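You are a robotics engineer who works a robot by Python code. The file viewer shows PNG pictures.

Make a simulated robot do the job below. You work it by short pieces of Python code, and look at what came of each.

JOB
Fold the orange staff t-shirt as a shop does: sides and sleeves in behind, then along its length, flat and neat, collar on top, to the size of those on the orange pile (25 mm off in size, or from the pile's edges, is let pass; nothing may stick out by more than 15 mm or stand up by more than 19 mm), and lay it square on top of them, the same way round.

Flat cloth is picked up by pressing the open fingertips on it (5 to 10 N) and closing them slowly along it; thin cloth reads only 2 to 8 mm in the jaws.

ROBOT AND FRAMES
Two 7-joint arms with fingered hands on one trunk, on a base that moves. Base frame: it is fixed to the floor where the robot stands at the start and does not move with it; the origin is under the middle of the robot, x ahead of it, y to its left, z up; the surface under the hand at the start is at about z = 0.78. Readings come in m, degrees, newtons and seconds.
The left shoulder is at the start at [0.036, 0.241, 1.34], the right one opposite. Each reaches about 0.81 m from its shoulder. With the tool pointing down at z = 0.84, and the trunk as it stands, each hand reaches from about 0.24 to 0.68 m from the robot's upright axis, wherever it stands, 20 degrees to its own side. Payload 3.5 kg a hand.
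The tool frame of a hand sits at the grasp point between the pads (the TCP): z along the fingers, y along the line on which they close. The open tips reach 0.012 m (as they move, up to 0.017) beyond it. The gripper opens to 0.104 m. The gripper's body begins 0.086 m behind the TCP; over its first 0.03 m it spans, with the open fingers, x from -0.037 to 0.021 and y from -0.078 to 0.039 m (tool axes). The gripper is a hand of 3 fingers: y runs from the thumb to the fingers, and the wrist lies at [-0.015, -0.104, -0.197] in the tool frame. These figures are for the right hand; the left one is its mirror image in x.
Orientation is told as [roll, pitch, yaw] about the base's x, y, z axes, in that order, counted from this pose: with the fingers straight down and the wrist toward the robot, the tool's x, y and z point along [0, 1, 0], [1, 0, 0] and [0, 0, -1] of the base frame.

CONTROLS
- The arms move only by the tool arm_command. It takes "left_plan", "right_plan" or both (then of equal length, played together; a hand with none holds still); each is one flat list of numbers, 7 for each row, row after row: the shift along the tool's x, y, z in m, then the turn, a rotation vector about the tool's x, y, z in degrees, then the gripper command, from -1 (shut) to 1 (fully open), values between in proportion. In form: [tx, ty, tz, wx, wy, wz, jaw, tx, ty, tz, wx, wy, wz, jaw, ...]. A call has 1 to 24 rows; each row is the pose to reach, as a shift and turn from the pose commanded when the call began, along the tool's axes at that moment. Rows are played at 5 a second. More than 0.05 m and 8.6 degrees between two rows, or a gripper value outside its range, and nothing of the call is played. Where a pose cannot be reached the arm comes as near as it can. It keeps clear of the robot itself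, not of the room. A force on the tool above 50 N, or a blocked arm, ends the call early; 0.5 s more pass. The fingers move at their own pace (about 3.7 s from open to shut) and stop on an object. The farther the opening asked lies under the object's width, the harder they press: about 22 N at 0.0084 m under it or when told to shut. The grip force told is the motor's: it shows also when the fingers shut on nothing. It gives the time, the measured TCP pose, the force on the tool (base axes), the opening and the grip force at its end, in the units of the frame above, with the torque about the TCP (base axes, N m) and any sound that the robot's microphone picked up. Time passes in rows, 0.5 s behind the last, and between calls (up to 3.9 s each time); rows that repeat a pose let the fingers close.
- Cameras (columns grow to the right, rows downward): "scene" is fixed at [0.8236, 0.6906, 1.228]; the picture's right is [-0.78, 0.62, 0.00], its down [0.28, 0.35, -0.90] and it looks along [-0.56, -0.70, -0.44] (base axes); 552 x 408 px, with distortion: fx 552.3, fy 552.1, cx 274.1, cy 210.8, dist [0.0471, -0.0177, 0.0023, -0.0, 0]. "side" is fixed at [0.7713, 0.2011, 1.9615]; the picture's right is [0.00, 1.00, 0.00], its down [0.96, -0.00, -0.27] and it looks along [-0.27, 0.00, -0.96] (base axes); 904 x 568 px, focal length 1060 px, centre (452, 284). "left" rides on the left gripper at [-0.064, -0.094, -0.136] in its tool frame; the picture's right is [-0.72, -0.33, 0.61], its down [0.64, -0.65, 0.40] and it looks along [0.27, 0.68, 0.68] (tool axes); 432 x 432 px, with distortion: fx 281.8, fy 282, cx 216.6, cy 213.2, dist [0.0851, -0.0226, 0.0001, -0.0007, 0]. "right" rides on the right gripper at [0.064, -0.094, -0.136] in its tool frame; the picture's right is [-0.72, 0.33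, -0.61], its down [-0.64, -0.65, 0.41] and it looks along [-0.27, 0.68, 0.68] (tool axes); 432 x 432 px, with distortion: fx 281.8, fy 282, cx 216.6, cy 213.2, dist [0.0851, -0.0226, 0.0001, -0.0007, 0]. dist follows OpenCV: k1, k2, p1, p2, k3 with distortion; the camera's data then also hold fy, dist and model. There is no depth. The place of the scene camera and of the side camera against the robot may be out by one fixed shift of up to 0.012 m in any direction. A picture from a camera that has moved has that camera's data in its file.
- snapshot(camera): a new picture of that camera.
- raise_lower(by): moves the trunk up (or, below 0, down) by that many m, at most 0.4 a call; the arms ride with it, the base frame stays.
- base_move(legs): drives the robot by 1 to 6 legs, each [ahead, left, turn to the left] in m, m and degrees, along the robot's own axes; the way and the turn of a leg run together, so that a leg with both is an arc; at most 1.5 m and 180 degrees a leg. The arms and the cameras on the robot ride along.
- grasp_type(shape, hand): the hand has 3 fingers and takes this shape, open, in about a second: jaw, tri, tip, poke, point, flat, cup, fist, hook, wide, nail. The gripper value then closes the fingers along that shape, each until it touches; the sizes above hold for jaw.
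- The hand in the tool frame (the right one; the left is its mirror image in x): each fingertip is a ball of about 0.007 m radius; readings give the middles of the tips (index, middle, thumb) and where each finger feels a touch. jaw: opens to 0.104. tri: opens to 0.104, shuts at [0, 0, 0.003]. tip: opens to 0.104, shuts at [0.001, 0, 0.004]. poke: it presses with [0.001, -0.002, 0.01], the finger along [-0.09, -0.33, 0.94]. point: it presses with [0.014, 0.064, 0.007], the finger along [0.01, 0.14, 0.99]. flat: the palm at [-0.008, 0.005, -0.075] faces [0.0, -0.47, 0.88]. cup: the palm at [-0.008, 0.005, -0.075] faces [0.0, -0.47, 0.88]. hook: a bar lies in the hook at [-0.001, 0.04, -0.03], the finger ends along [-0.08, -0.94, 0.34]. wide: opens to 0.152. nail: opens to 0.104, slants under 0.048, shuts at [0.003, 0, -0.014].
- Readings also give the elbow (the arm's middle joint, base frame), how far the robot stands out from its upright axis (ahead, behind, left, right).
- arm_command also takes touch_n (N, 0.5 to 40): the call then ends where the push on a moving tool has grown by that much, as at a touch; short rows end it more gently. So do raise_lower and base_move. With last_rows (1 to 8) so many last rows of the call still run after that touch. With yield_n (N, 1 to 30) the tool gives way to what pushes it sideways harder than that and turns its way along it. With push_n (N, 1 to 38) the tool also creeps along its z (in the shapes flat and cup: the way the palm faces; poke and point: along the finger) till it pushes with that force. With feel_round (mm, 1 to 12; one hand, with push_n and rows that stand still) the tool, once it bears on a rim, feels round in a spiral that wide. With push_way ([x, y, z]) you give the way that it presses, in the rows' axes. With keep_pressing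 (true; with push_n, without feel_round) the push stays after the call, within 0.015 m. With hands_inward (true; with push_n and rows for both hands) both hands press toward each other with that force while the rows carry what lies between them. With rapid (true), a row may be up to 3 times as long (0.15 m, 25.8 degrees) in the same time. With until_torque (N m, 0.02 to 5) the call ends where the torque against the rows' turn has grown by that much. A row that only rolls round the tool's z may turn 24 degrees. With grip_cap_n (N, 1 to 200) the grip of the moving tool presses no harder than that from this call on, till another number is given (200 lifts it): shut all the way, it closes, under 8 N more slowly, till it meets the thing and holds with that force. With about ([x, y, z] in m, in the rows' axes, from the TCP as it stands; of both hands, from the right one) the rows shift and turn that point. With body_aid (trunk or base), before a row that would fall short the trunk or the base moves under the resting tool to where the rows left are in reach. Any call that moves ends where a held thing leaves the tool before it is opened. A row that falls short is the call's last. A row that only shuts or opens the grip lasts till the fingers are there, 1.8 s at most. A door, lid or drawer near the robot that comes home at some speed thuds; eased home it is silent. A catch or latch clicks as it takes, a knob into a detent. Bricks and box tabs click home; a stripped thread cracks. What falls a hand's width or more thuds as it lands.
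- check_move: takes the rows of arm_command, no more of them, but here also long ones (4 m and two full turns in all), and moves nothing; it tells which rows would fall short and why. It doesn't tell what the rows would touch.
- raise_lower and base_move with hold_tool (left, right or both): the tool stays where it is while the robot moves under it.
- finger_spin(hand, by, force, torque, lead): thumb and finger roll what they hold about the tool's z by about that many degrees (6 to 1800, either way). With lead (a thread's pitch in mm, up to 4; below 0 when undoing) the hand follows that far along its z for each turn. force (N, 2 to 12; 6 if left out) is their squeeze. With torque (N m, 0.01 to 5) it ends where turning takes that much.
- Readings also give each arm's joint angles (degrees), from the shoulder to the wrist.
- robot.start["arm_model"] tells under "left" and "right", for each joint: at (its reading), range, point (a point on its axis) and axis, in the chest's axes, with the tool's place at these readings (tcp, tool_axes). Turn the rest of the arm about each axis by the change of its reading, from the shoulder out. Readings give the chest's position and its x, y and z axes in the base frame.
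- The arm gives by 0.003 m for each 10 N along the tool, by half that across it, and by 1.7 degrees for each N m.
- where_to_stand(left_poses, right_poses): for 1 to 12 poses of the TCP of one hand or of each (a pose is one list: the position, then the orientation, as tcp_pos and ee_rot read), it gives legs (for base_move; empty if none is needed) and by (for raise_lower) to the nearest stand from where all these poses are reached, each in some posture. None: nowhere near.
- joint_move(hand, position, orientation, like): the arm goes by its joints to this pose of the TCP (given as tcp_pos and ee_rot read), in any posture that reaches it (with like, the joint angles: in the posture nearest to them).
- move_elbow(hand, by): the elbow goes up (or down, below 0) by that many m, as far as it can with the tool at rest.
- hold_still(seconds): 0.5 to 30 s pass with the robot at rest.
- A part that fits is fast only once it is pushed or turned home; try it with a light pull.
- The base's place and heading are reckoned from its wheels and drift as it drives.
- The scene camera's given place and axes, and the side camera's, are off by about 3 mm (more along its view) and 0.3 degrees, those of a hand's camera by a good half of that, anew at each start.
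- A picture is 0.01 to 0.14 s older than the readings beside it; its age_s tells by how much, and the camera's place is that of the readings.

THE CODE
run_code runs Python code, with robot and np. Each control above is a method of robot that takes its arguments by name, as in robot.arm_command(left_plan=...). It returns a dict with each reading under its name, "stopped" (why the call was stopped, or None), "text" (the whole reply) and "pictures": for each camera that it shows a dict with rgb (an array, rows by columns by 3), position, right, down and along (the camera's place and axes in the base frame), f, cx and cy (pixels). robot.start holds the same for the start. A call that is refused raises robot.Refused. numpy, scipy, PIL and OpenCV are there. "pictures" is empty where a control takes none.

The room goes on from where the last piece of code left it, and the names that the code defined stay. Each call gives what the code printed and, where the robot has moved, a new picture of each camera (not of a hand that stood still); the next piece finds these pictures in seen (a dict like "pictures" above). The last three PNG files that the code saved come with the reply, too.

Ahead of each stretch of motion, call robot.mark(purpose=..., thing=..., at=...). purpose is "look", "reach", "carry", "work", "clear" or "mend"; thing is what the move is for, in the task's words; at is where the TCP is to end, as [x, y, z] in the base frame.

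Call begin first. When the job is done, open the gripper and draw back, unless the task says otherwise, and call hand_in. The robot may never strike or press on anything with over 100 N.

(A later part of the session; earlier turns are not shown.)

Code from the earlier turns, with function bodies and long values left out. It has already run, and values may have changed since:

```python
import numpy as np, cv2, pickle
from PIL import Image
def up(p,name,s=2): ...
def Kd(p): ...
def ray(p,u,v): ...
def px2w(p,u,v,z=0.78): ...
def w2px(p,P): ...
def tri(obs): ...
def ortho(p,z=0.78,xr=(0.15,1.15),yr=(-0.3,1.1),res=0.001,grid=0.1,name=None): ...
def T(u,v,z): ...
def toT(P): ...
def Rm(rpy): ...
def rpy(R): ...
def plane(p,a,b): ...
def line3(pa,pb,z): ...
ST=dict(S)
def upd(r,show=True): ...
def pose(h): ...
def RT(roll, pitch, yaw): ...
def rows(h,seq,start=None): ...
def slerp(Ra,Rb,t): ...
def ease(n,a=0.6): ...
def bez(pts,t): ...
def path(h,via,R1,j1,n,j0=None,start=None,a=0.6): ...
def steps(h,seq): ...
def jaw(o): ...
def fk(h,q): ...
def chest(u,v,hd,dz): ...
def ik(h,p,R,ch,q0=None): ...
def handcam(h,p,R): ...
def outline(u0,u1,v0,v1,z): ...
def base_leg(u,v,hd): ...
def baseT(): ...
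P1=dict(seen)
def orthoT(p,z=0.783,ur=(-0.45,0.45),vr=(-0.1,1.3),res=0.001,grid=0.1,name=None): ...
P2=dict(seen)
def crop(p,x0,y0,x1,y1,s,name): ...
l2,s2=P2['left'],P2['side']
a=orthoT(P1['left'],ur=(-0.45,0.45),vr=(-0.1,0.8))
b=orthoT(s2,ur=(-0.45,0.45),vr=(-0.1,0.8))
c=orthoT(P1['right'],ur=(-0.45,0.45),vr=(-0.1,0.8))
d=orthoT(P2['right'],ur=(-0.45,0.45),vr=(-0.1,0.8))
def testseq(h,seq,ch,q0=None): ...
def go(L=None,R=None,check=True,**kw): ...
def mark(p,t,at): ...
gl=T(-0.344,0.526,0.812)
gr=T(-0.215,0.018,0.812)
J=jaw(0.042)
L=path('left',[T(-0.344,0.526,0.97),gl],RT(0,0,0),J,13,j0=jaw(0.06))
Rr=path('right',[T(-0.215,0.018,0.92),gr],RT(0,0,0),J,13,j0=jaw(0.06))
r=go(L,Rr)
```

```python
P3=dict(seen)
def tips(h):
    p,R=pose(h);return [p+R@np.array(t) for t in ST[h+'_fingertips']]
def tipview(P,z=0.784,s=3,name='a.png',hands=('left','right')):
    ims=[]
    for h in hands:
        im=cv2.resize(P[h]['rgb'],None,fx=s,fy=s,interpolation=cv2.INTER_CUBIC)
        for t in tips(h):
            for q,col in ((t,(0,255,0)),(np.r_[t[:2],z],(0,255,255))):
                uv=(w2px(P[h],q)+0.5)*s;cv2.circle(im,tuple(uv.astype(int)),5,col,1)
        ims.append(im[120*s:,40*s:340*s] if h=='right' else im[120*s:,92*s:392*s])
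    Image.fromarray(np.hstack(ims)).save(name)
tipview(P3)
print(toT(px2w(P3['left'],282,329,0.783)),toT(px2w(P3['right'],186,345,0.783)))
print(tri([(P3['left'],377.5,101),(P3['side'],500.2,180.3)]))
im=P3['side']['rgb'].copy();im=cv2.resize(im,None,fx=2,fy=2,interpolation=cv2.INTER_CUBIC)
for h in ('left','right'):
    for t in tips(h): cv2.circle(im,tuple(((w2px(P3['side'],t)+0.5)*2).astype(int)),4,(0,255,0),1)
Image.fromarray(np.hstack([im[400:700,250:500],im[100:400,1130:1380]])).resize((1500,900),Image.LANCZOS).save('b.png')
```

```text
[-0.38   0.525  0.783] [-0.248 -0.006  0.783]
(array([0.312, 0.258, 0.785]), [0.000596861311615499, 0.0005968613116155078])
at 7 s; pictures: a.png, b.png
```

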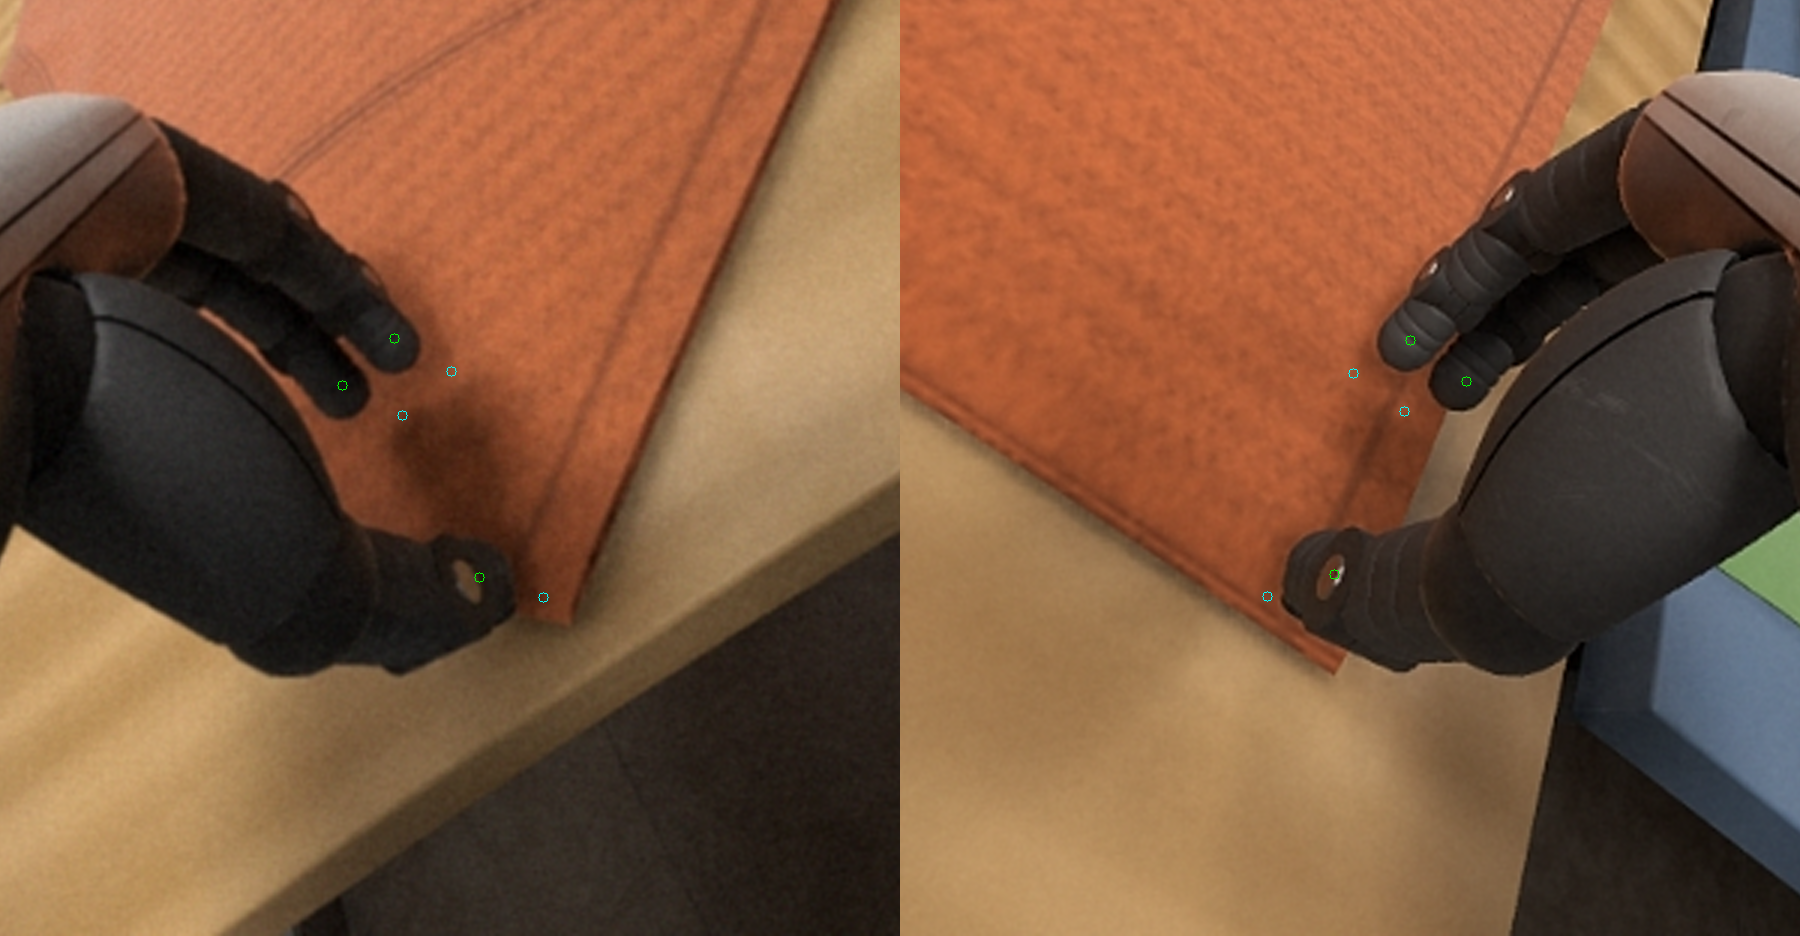

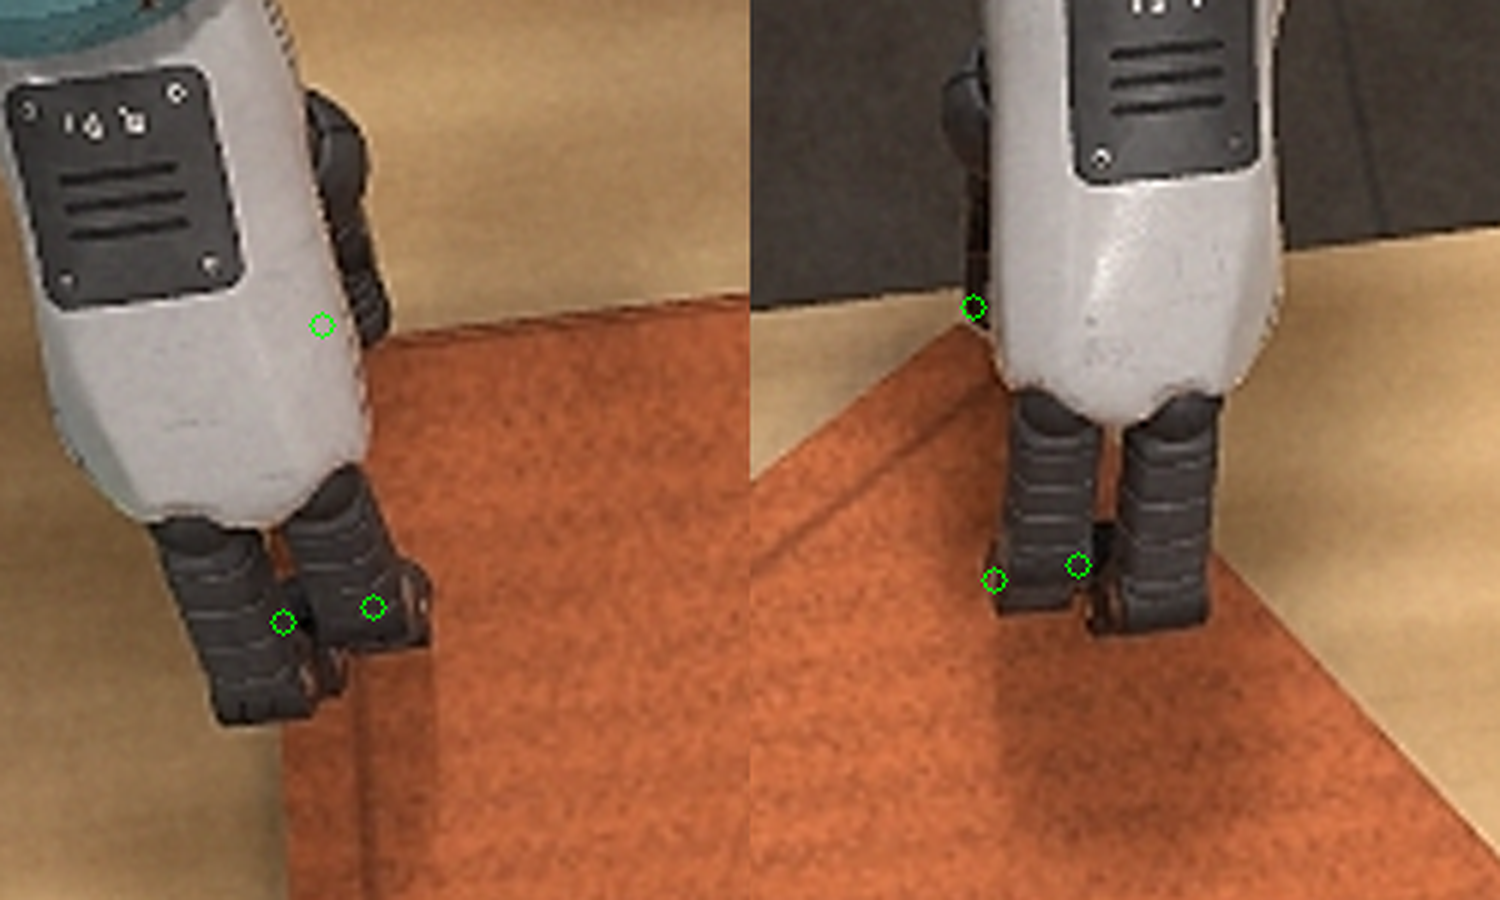

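```python
def still(js): return [x for j in js for x in (0,0,0,0,0,0,float(j))]
mark('work','pinch up the near sleeve and hem corner',T(-0.344,0.526,0.793))
r=upd(robot.arm_command(left_plan=still([J]*9),right_plan=still([J]*9),push_n=7));print(r['text'])
if min(r['left_force'][2],r['right_force'][2])>4.5:
    js=list(np.linspace(J,-1,11)[1:])+[-1]*3
    r=upd(robot.arm_command(left_plan=still(js),right_plan=still(js),push_n=7));print(r['left_fingertips'],r['right_fingertips'])
```

```text
t 9.3 stopped None
  left T [-0.344  0.527  0.793] rot [0.1, -0.3, 7.2] F [-1.3, 0.7, 7.5] open 0.0422 gf 0.1
  right T [-0.213  0.018  0.793] rot [-0.1, -0.5, 7.0] F [-1.0, -0.6, 7.0] open 0.0418 gf 0.1
time: 9.3
left_tcp_pos: [0.2489, 0.3838, 0.7928]
left_ee_rot: [0.1, -0.3, 7.2]
left_force: [-1.3, 0.7, 7.5]
left_mean force: [-0.21, 0.26, 2.36]
left_moment: [-0.04, -0.04, 0.03]
left_opening: 0.0422
left_gripper_force: 0.1
left_shape: jaw
left_fingertips: [[-0.006, 0.0288, 0.0041], [0.0107, 0.0264, 0.0029], [-0.0002, -0.0299, 0.0025]]
left_joint angles: [-5.6, 27.9, -23.5, 98.2, 1.0, -46.7, 35.3]
left_elbow: [-0.115, 0.459, 1.067]
right_tcp_pos: [0.4399, -0.106, 0.7927]
right_ee_rot: [-0.1, -0.5, 7.0]
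right_force: [-1.0, -0.6, 7.0]
right_mean force: [-0.29, -0.61, 2.13]
right_moment: [-0.05, -0.05, 0.0]
right_opening: 0.0418
right_gripper_force: 0.1
right_shape: jaw
right_fingertips: [[0.0062, 0.0271, 0.0042], [-0.0107, 0.0272, 0.0031], [-0.0001, -0.0288, 0.0027]]
right_joint angles: [23.1, 26.3, -38.6, 70.0, 13.2, -41.0, 34.7]
right_elbow: [0.103, -0.25, 1.087]
left joints allow a turn about the tool's z of: [50.0, -50.0]
right joints allow a turn about the tool's z of: [90.0, -30.0]
trunk travel left (down, up): [-0.436, 0.319]
robot x, y, heading: [-0.0923, 0.088, 6.7]
stands out: [0.57, 0.24, 0.44, 0.43]
chest position: [-0.0792, 0.0888, 1.3413]
chest axes: [[0.9918, 0.1203, -0.0439], [-0.1204, 0.9927, 0.0001], [0.0436, 0.0052, 0.999]]
t 14.6 stopped None
  left T [-0.343  0.527  0.792] rot [0.0, -0.4, 7.2] F [0.9, 0.0, 6.3] open 0.0068 gf 21.9
  right T [-0.212  0.018  0.792] rot [0.1, -0.6, 7.1] F [1.6, 0.7, 7.5] open 0.0074 gf 22.0
[[-0.0044, 0.0109, 0.0026], [0.0101, 0.0069, 0.0015], [-0.0011, -0.005, 0.0008]] [[0.0067, 0.0089, 0.0036], [-0.0113, 0.0096, 0.0026], [0.0008, -0.0058, 0.0011]]
at 15 s; pictures: scene, right, left, side
```

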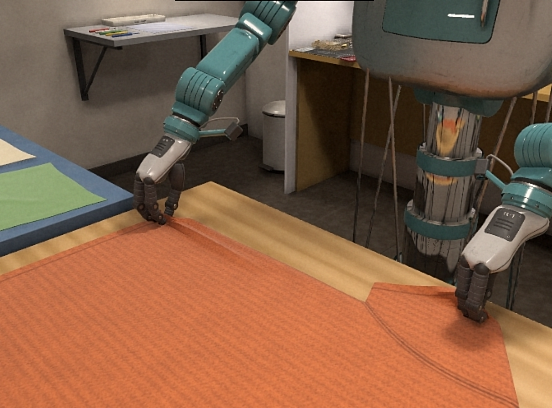

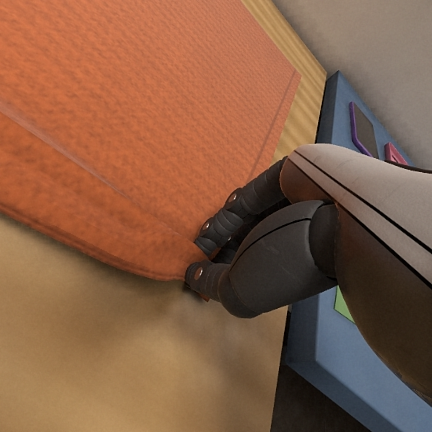

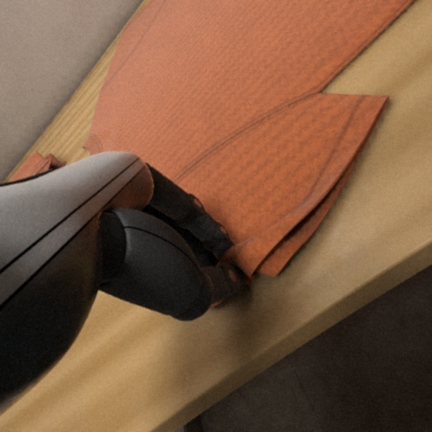

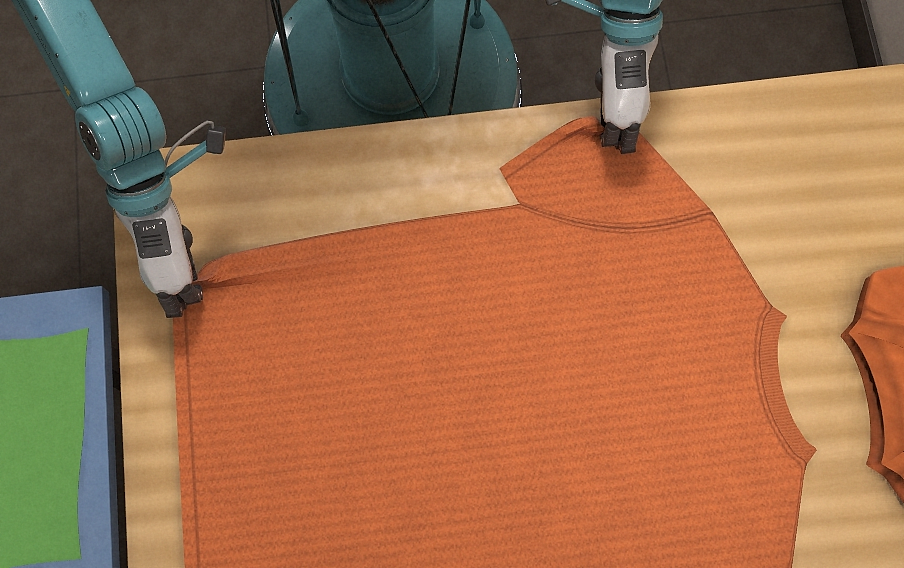

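```python
P4=dict(seen)
def pair(P,name='a.png',box=(100,140,380,400),s=3):
    x0,y0,x1,y1=box
    a=P['left']['rgb'][y0:y1,x0:x1];b=P['right']['rgb'][y0:y1,432-x1:432-x0]
    im=np.hstack([a,b]).astype(float)/255
    im=(np.clip(im,0,1)**0.75*255).astype(np.uint8)
    Image.fromarray(im).resize((im.shape[1]*s,im.shape[0]*s),Image.LANCZOS).save(name)
pair(P4)
orthoT(P4['side'],vr=(-0.1,0.8),ur=(-0.45,0.2),res=0.0007,grid=0.05,name='b.png')
```

```text
at 15 s; pictures: a.png, b.png
```

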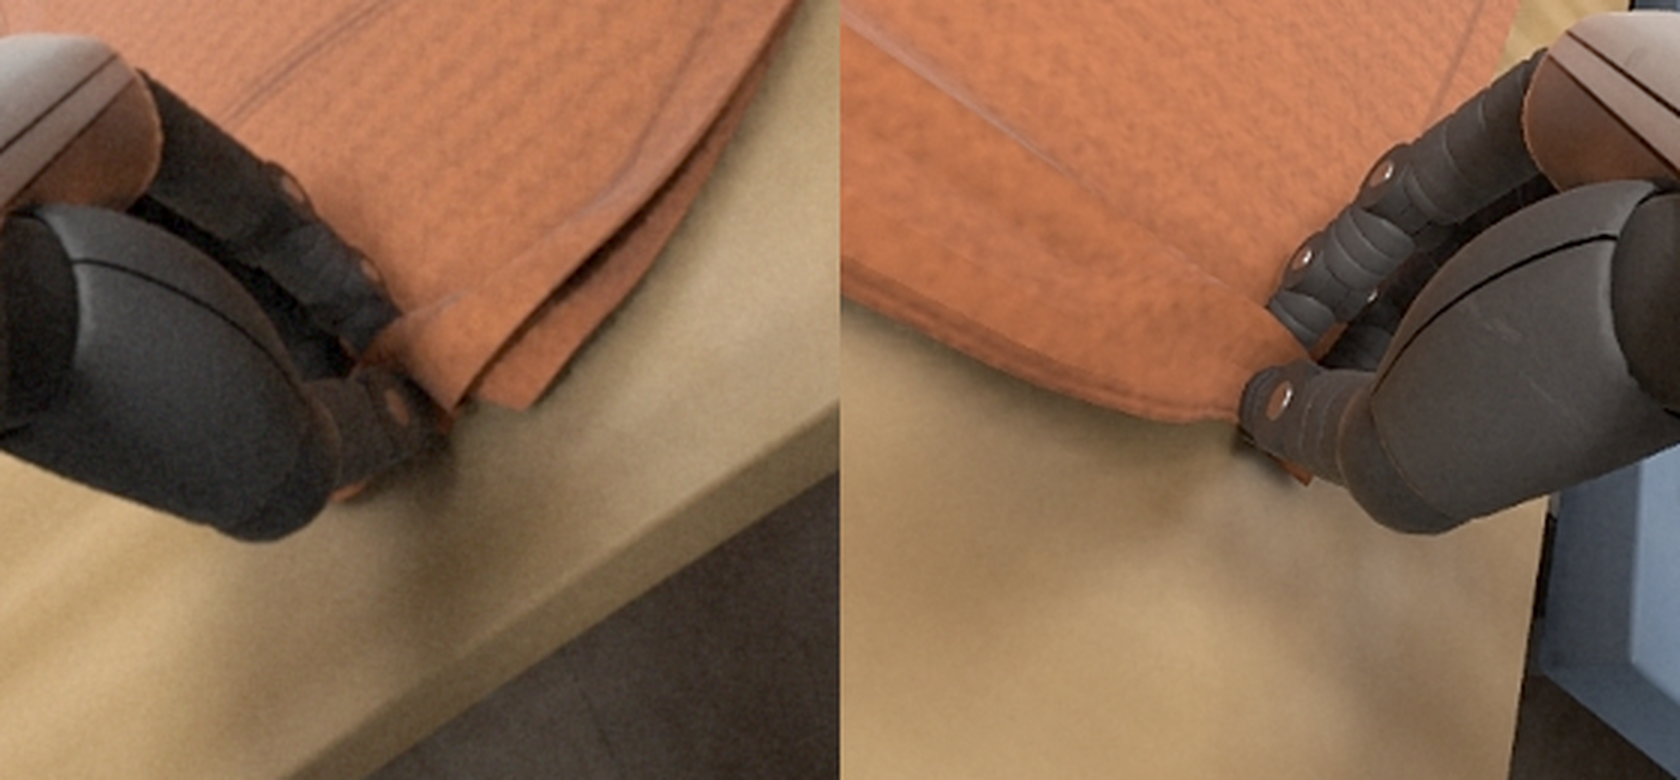

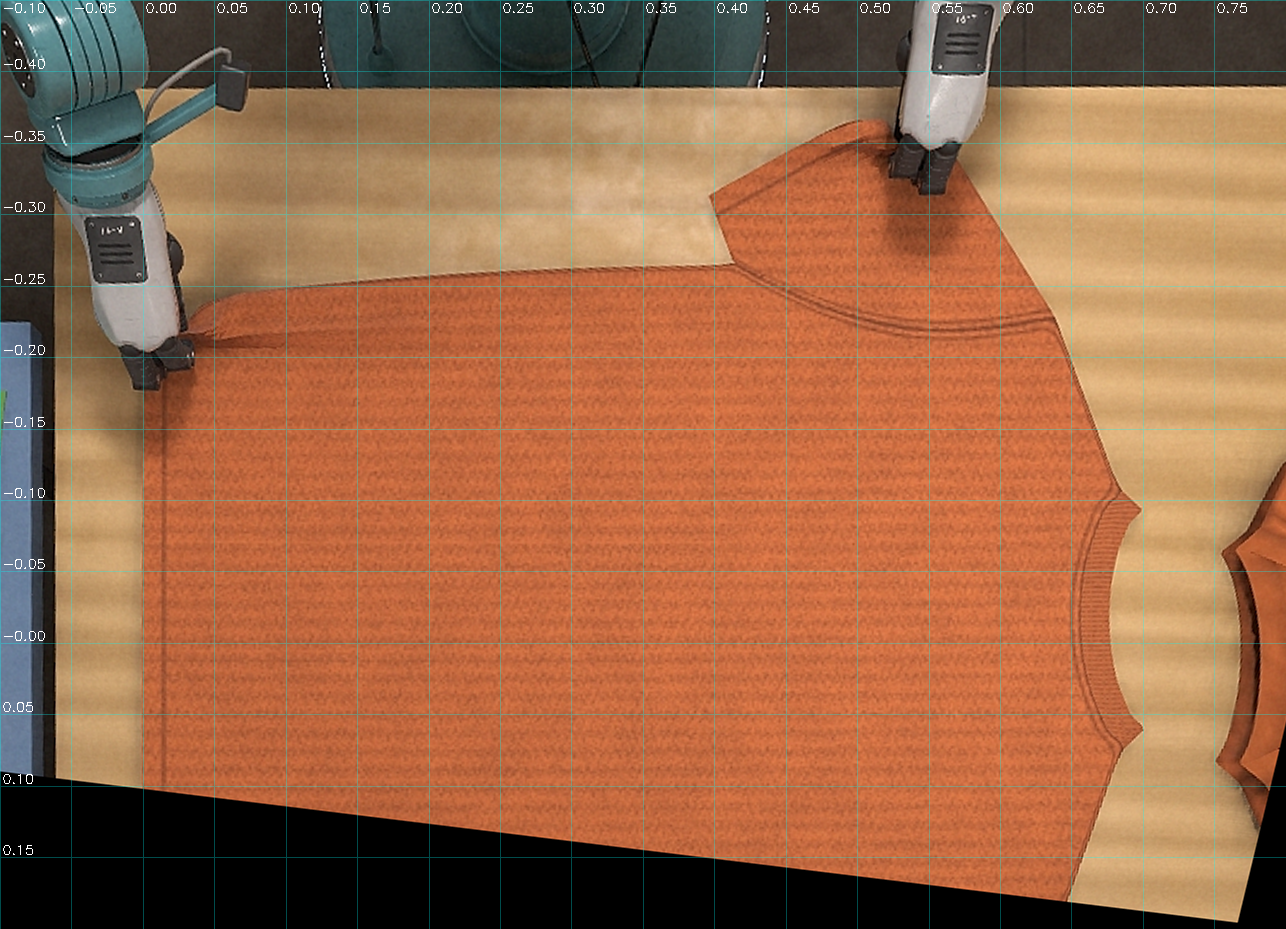

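```python
eL=T(-0.518,0.527,0.885);eR=T(-0.412,0.018,0.822)
L=path('left',[T(-0.35,0.527,0.825),T(-0.43,0.527,0.84),eL],RT(0,0,0),-1,15)
Rr=path('right',[T(-0.22,0.018,0.815),T(-0.31,0.018,0.812),eR],RT(0,0,0),-1,15)
print(steps('left',L),steps('right',Rr))
mark('work','draw the orange t-shirt closer by its near side',eL)
r=go(L,Rr);print(r['left_joint angles'],r['right_joint angles'])
```

```text
(np.float64(0.021), np.float64(0.0)) (np.float64(0.022), np.float64(0.1))
t 18.1 stopped None
  left T [-0.518  0.528  0.883] rot [0.1, 0.3, 6.8] F [0.9, 0.0, -0.5] open 0.0019 gf 21.5
  right T [-0.414  0.018  0.819] rot [0.0, 0.5, 6.9] F [0.2, 0.3, 0.3] open 0.0059 gf 21.9
[-45.9, 35.6, -12.0, 136.8, -11.8, -51.4, 43.6] [-14.4, 41.5, -30.4, 114.0, -4.9, -50.6, 52.7]
at 18 s; pictures: scene, right, left, side
```

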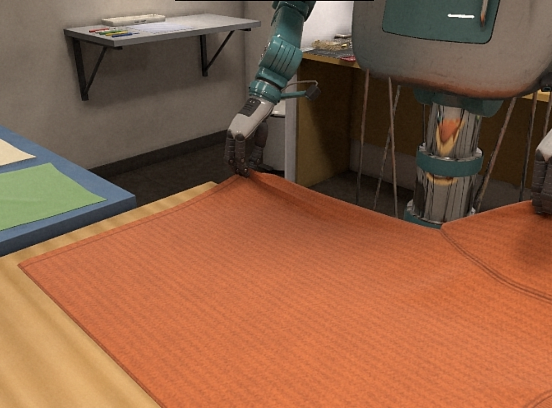

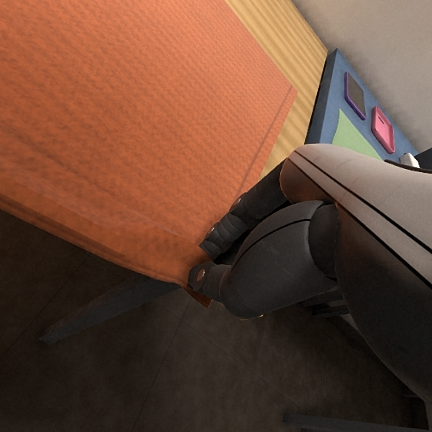

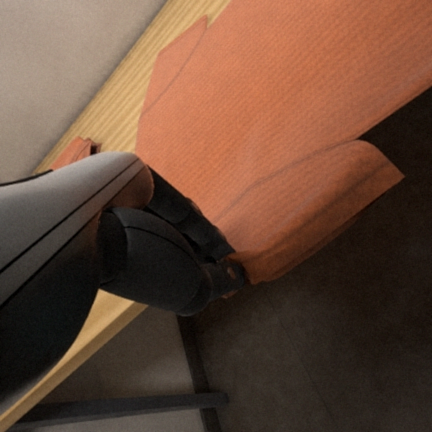

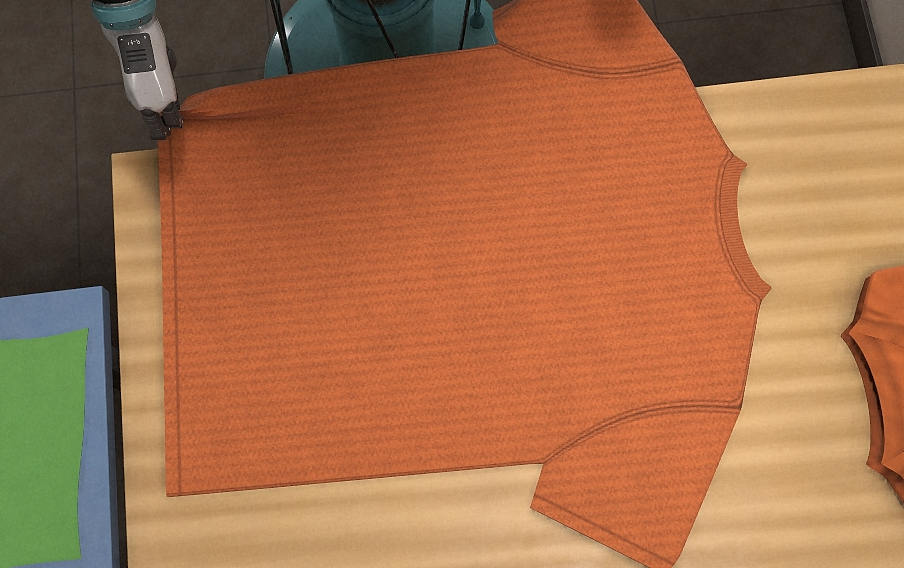

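```python
P5=dict(seen)
pair(P5);print(ST['left_fingertips'],ST['right_fingertips'])
orthoT(P5['side'],vr=(-0.1,0.8),ur=(-0.5,0.2),res=0.0007,grid=0.05,name='b.png')
s=P5['side']
for nm,uv in dict(farhem=(167,496),fararm=(542.5,463),ct=(747,164),ct2=(771,288),farcuff=(530.5,507),farsh=(741,408)).items(): print(nm,toT(px2w(s,*uv,0.783)))
```

```text
[[-0.003, 0.0114, 0.0044], [0.0118, 0.0049, 0.002], [-0.0009, -0.0043, 0.0023]] [[0.0029, 0.0086, 0.003], [-0.0119, 0.0089, 0.0026], [-0.0007, -0.0068, 0.0009]]
farhem [ 0.024 -0.016  0.783]
fararm [0.038 0.397 0.783]
ct [-0.282  0.691  0.783]
ct2 [-0.128  0.688  0.783]
farcuff [0.084 0.377 0.783]
farsh [0.005 0.626 0.783]
at 18 s; pictures: a.png, b.png
```

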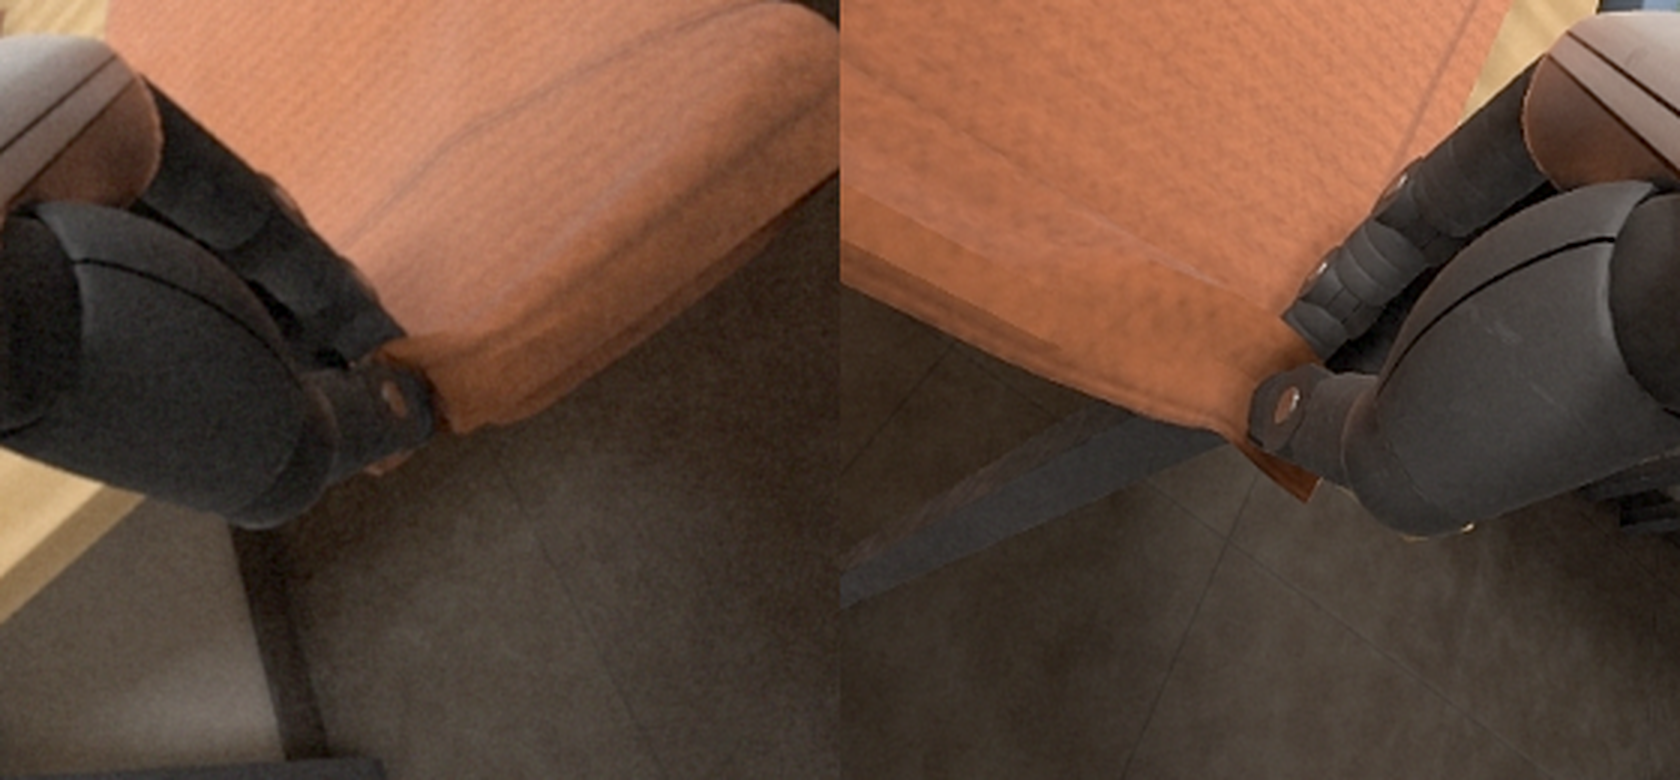

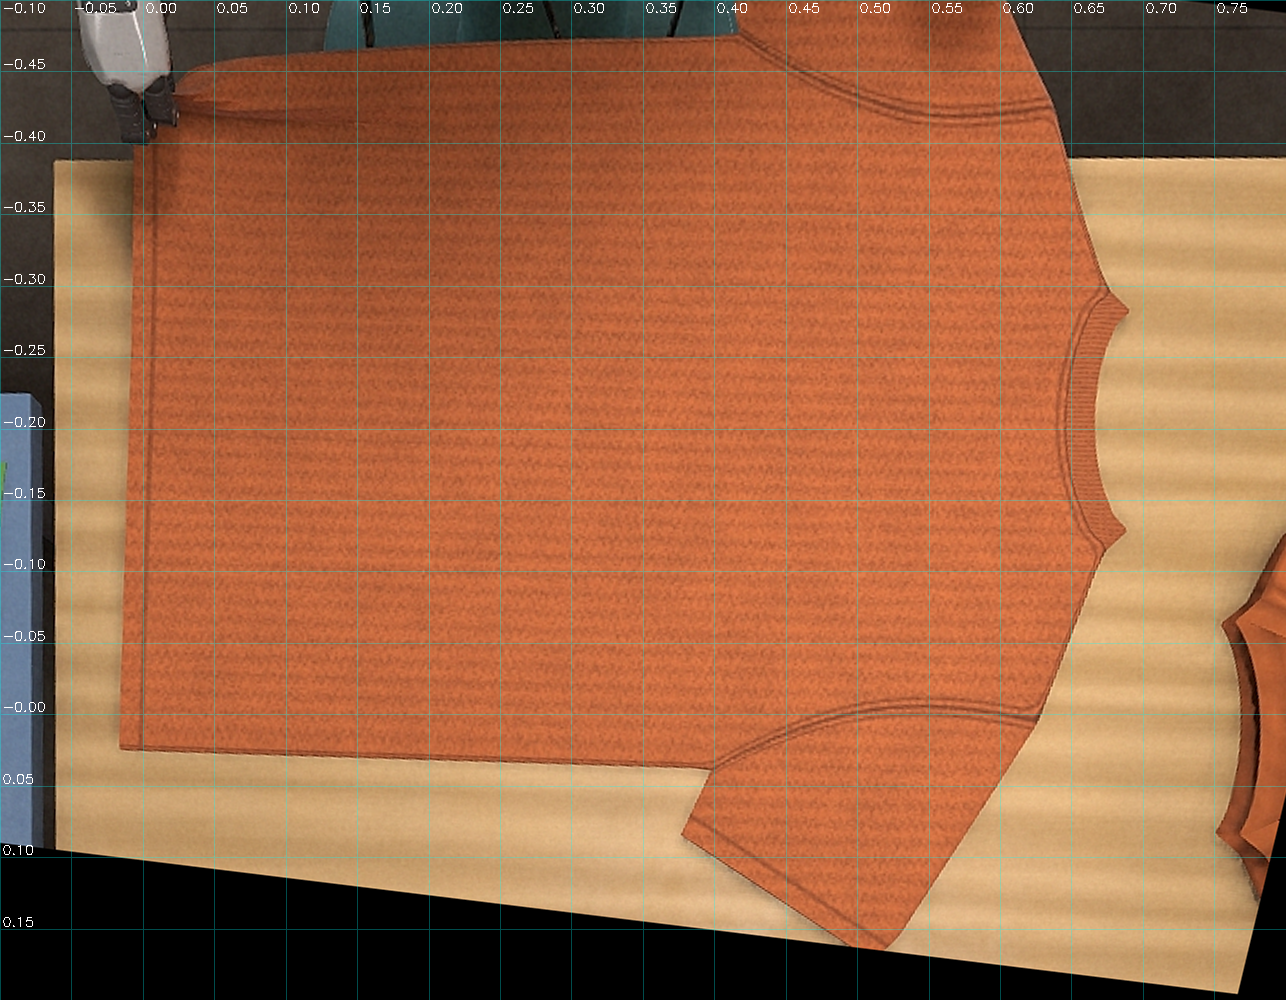

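```python
def arc(h,uf,r1,rtop,v1,phi1,R1,n,z0=0.79,sgn=1,j=-1):
    p,Ra=pose(h);q=toT(p);du=-(q[0]-uf)*sgn;dz=q[2]-z0
    r0=np.hypot(du,dz);ph0=np.arctan2(dz,du);out=[]
    for t in ease(n,0.5):
        ph=ph0+(np.radians(phi1)-ph0)*t
        rr=np.interp(t,[0,1],[r0,r1]);rr+=(rtop-(r0+r1)/2)*np.sin(np.pi*t)**2
        out.append((T(uf-sgn*rr*np.cos(ph),q[1]+(v1-q[1])*t,z0+rr*np.sin(ph)),slerp(Ra,R1,t),j))
    return out
L=arc('left',-0.347,0.178,0.18,0.519,160,RT(0,25,0),20)
Rr=arc('right',-0.361,0.058,0.064,0.015,145,RT(0,35,0),20)
print(steps('left',L),steps('right',Rr),toT(L[-1][0]),toT(Rr[-1][0]))
mark('work','fold the near side and sleeve in',L[-1][0])
r=go(L,Rr);print(r['left_joint angles'],r['right_joint angles'])
```

```text
(np.float64(0.027), np.float64(1.6)) (np.float64(0.008), np.float64(2.2)) [-0.18   0.519  0.851] [-0.313  0.015  0.823]
t 23.4 stopped None
  left T [-0.18   0.518  0.85 ] rot [0.0, 25.1, 6.6] F [0.8, 0.6, 0.5] open 0.0019 gf 22.3
  right T [-0.314  0.014  0.823] rot [-0.1, 35.1, 6.9] F [-1.6, 0.5, 1.0] open 0.0059 gf 22.0
[46.1, 12.0, -28.2, 42.5, 25.7, -69.0, 9.5] [28.4, 27.7, -37.3, 74.0, 36.3, -80.8, 23.1]
at 23 s; pictures: scene, right, left, side
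```

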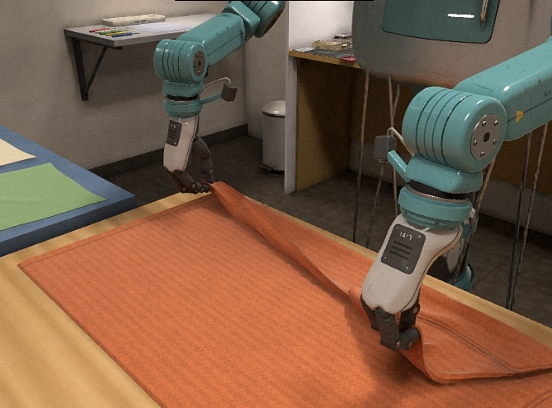

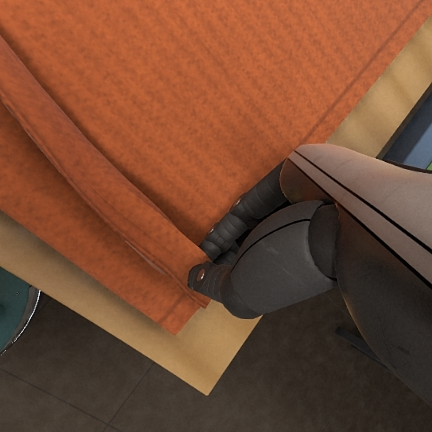

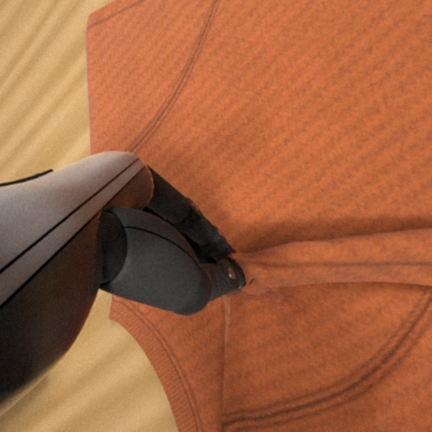

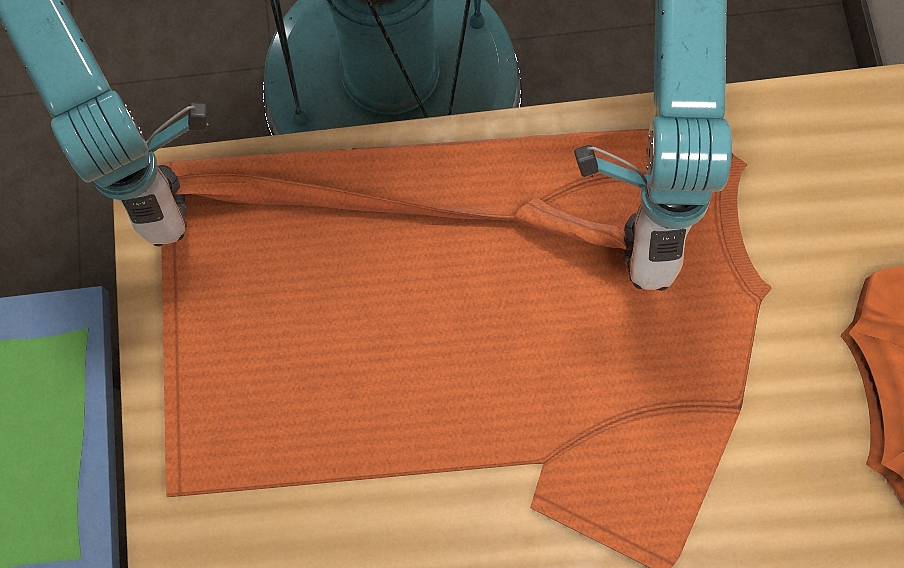

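```python
P6=dict(seen)
orthoT(P6['side'],z=0.787,vr=(-0.1,0.8),ur=(-0.45,0.1),res=0.0006,grid=0.05,name='b.png')
crop(P6['scene'],150,140,552,408,4,'a.png')
Image.fromarray(np.hstack([orthoT(P6['right'],z=0.787,vr=(-0.1,0.3),ur=(-0.45,-0.1),res=0.0005,grid=0.05),orthoT(P6['left'],z=0.787,vr=(0.35,0.75),ur=(-0.45,-0.1),res=0.0005,grid=0.05)])).save('c.png')
```

```text
at 23 s; pictures: b.png, a.png, c.png
```

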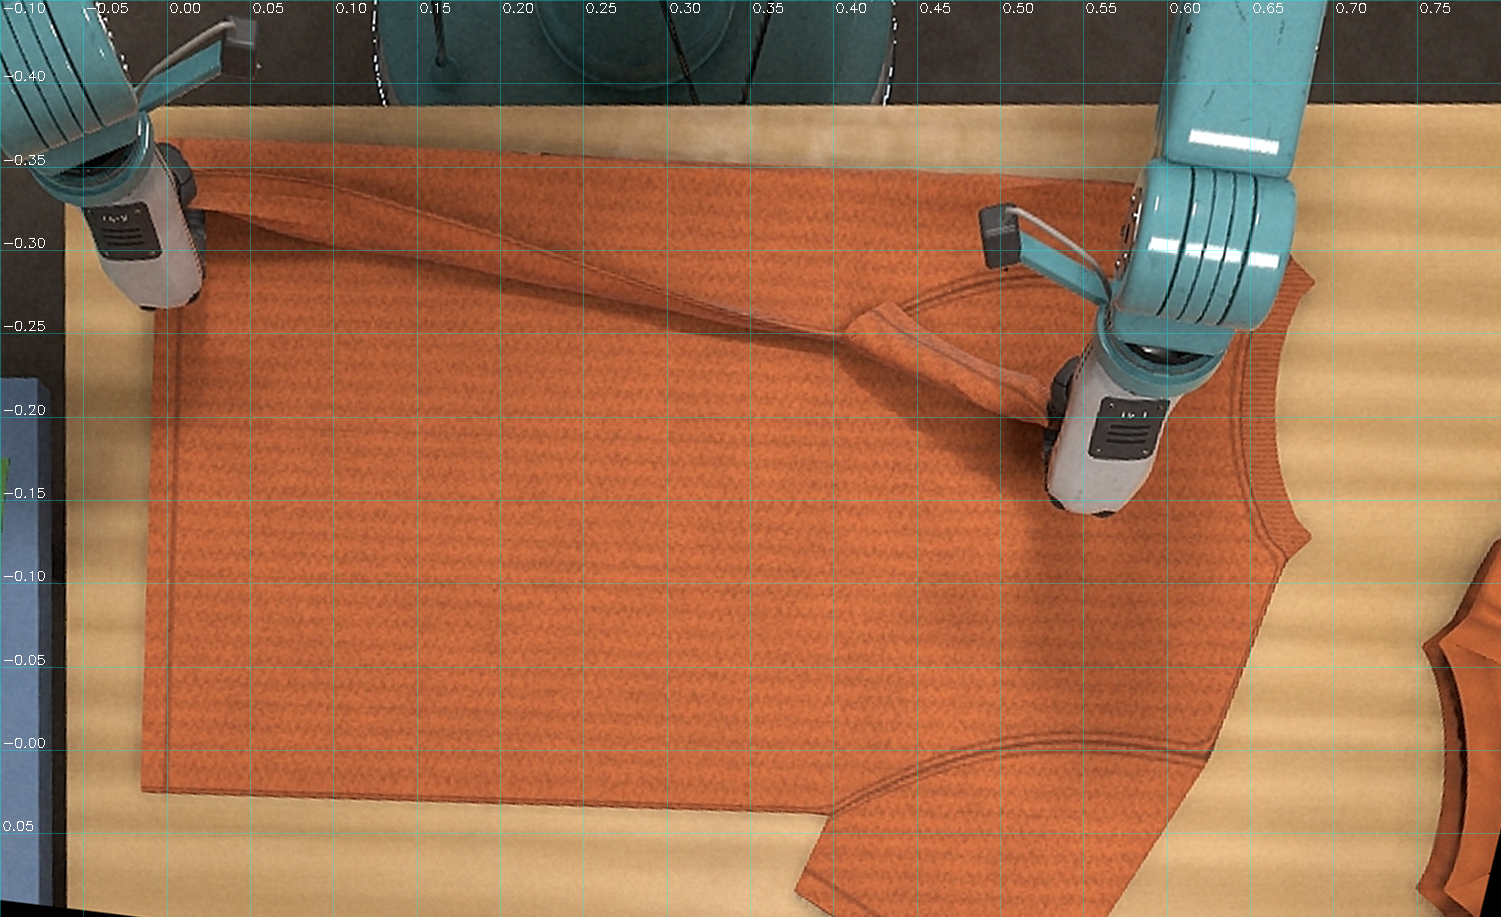

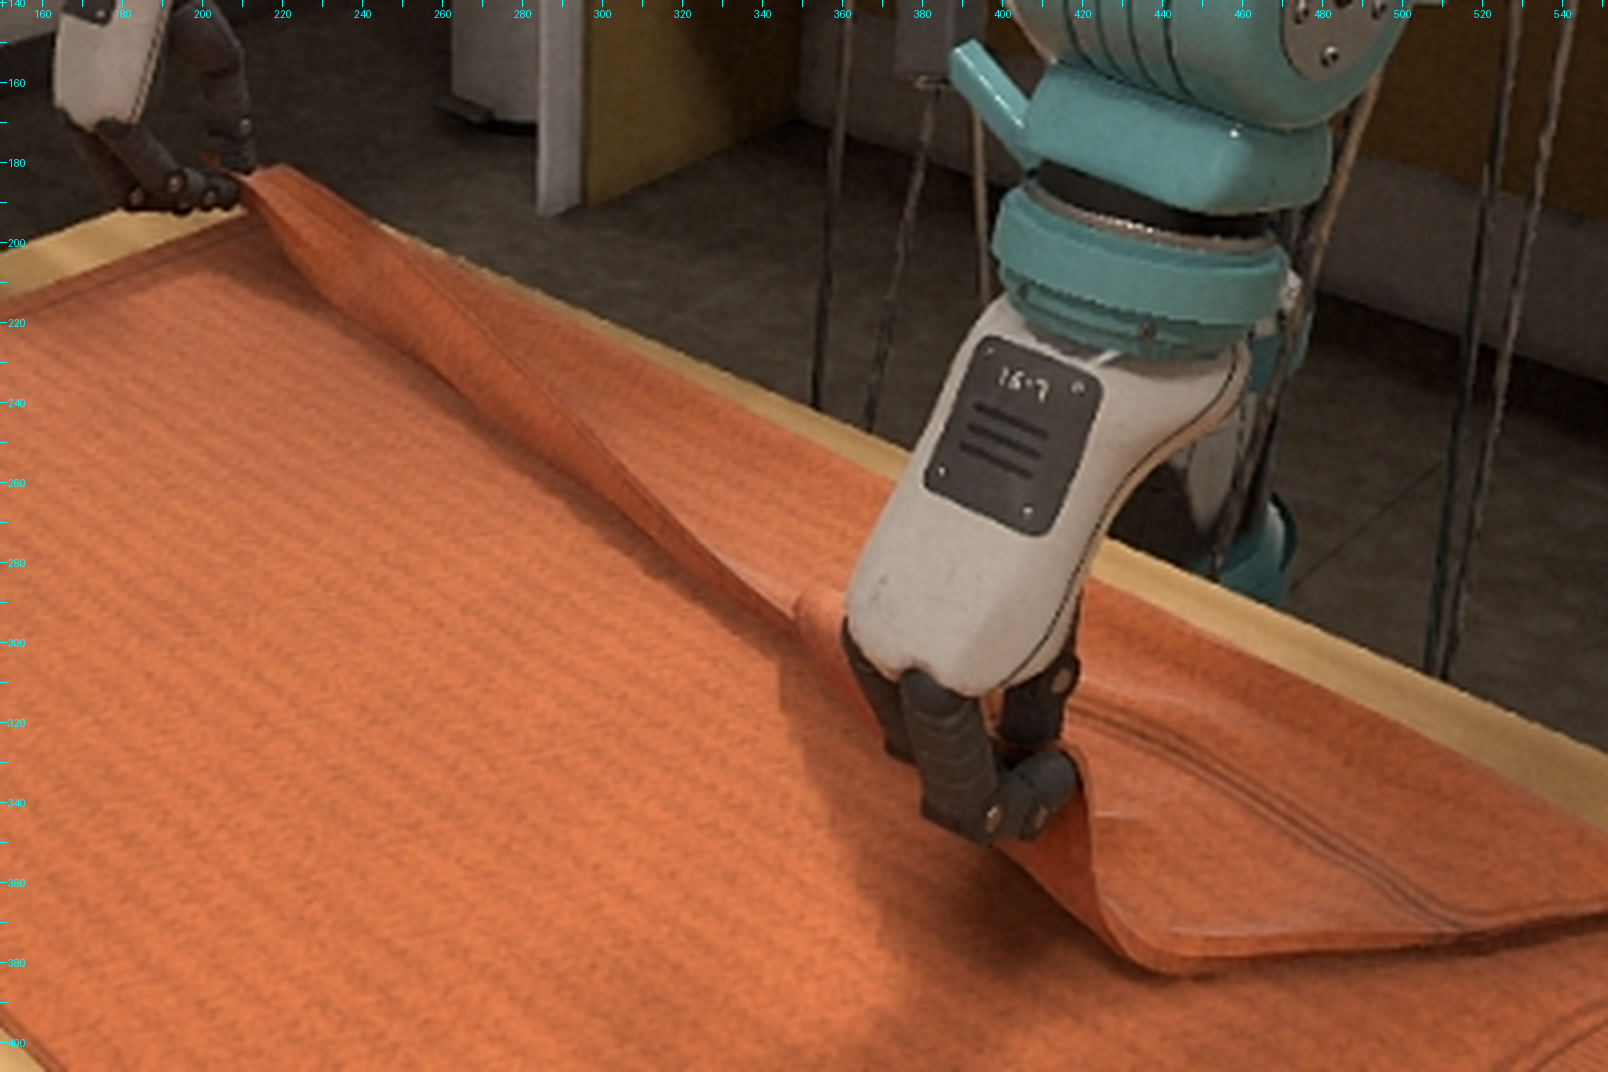

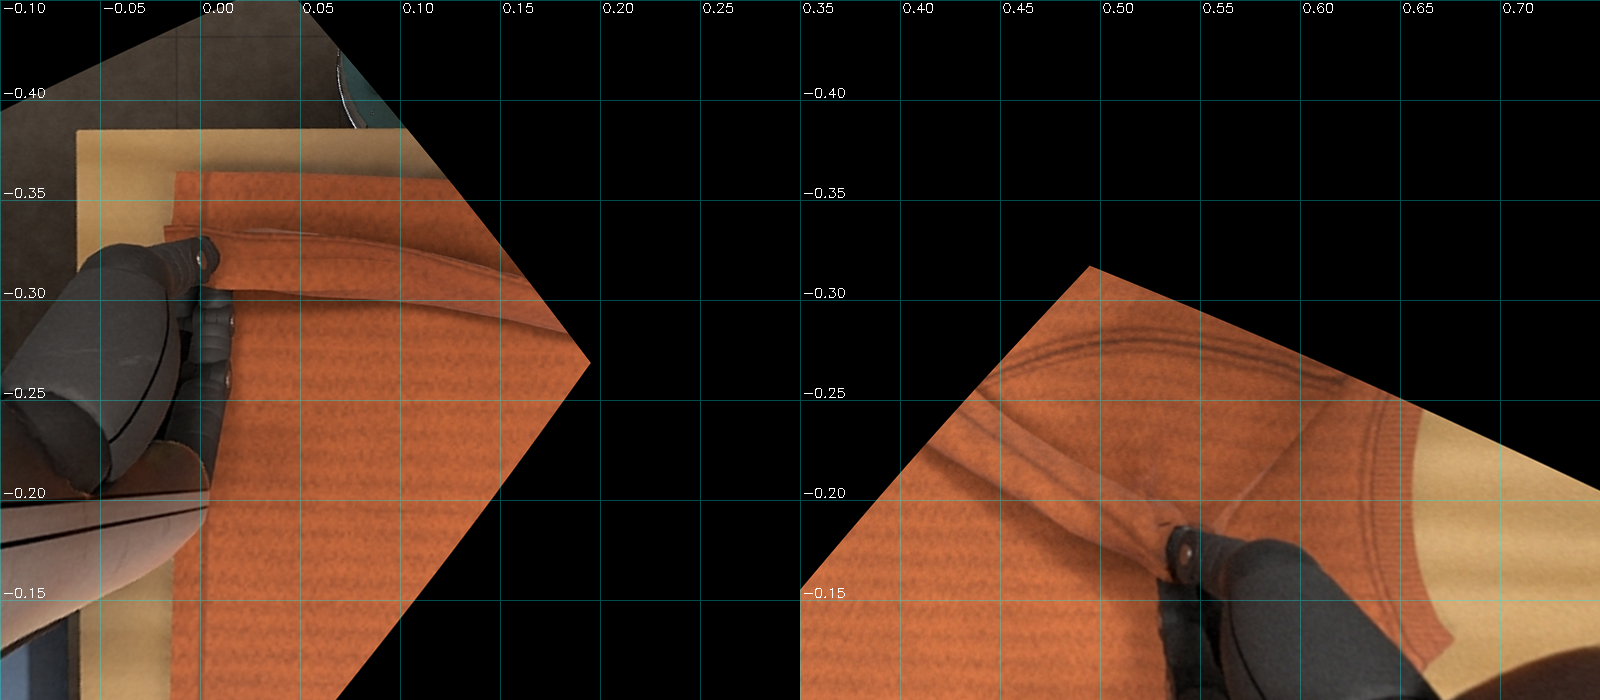

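```python
def chain(h,keys,start=None,j0=None):
    # keys: (pos,R,jaw,n) straight pieces joined without stopping
    p,Ra=start if start is not None else pose(h);j=j0;out=[]
    for q,Q,jj,n in keys:
        j=jj if j is None else j
        for t in np.arange(1,n+1)/n: out.append((p+(q-p)*t,slerp(Ra,Q,t),j+(jj-j)*t))
        p,Ra,j=q,Q,jj
    return out
J3=jaw(0.03)
L=chain('left',[(T(-0.163,0.518,0.808),RT(0,25,0),-1,4)]);Rr=chain('right',[(T(-0.305,0.014,0.808),RT(0,30,0),-1,4)])
mark('work','lay the near side and sleeve down',L[-1][0])
r=go(L,Rr)
L=chain('left',[(T(-0.158,0.518,0.812),RT(0,18,0),J3,5),(T(-0.11,0.518,0.818),RT(0,5,0),J3,4),(T(-0.09,0.518,0.875),RT(0,0,0),J,4)],j0=-0.85)
Rr=chain('right',[(T(-0.298,0.014,0.812),RT(0,20,0),J3,5),(T(-0.24,0.014,0.816),RT(0,8,0),J3,4),(T(-0.19,0.014,0.875),RT(0,0,0),J,4)],j0=-0.85)
mark('clear','near side of the orange t-shirt',L[-1][0])
r=go(L,Rr)
```

```text
CHECK: left hand would fall short: row 3, 4 (row 3: the arm is stretched; short by 0.006 m and 0.0 degrees; the last pose is in reach with the trunk moved by -0.1 m; with body_aid the robot looks for a place from which the rows are in reach)
left fingertips at the last pose, as now bent (base frame): [[0.437, 0.396, 0.8], [0.432, 0.408, 0.804], [0.425, 0.395, 0.808]]
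right fingertips at the last pose, as now bent (base frame): [[0.356, -0.117, 0.801], [0.357, -0.132, 0.801], [0.344, -0.123, 0.81]]
Traceback (most recent call last):
  File "code20", line 13, in <module>
    r=go(L,Rr)
  File "code12", line 9, in go
    print('CHECK:',t);raise RuntimeError('not in reach')
                      ^^^^^^^^^^^^^^^^^^^^^^^^^^^^^^^^^^
RuntimeError: not in reach
at 23 s; pictures: scene, side
```

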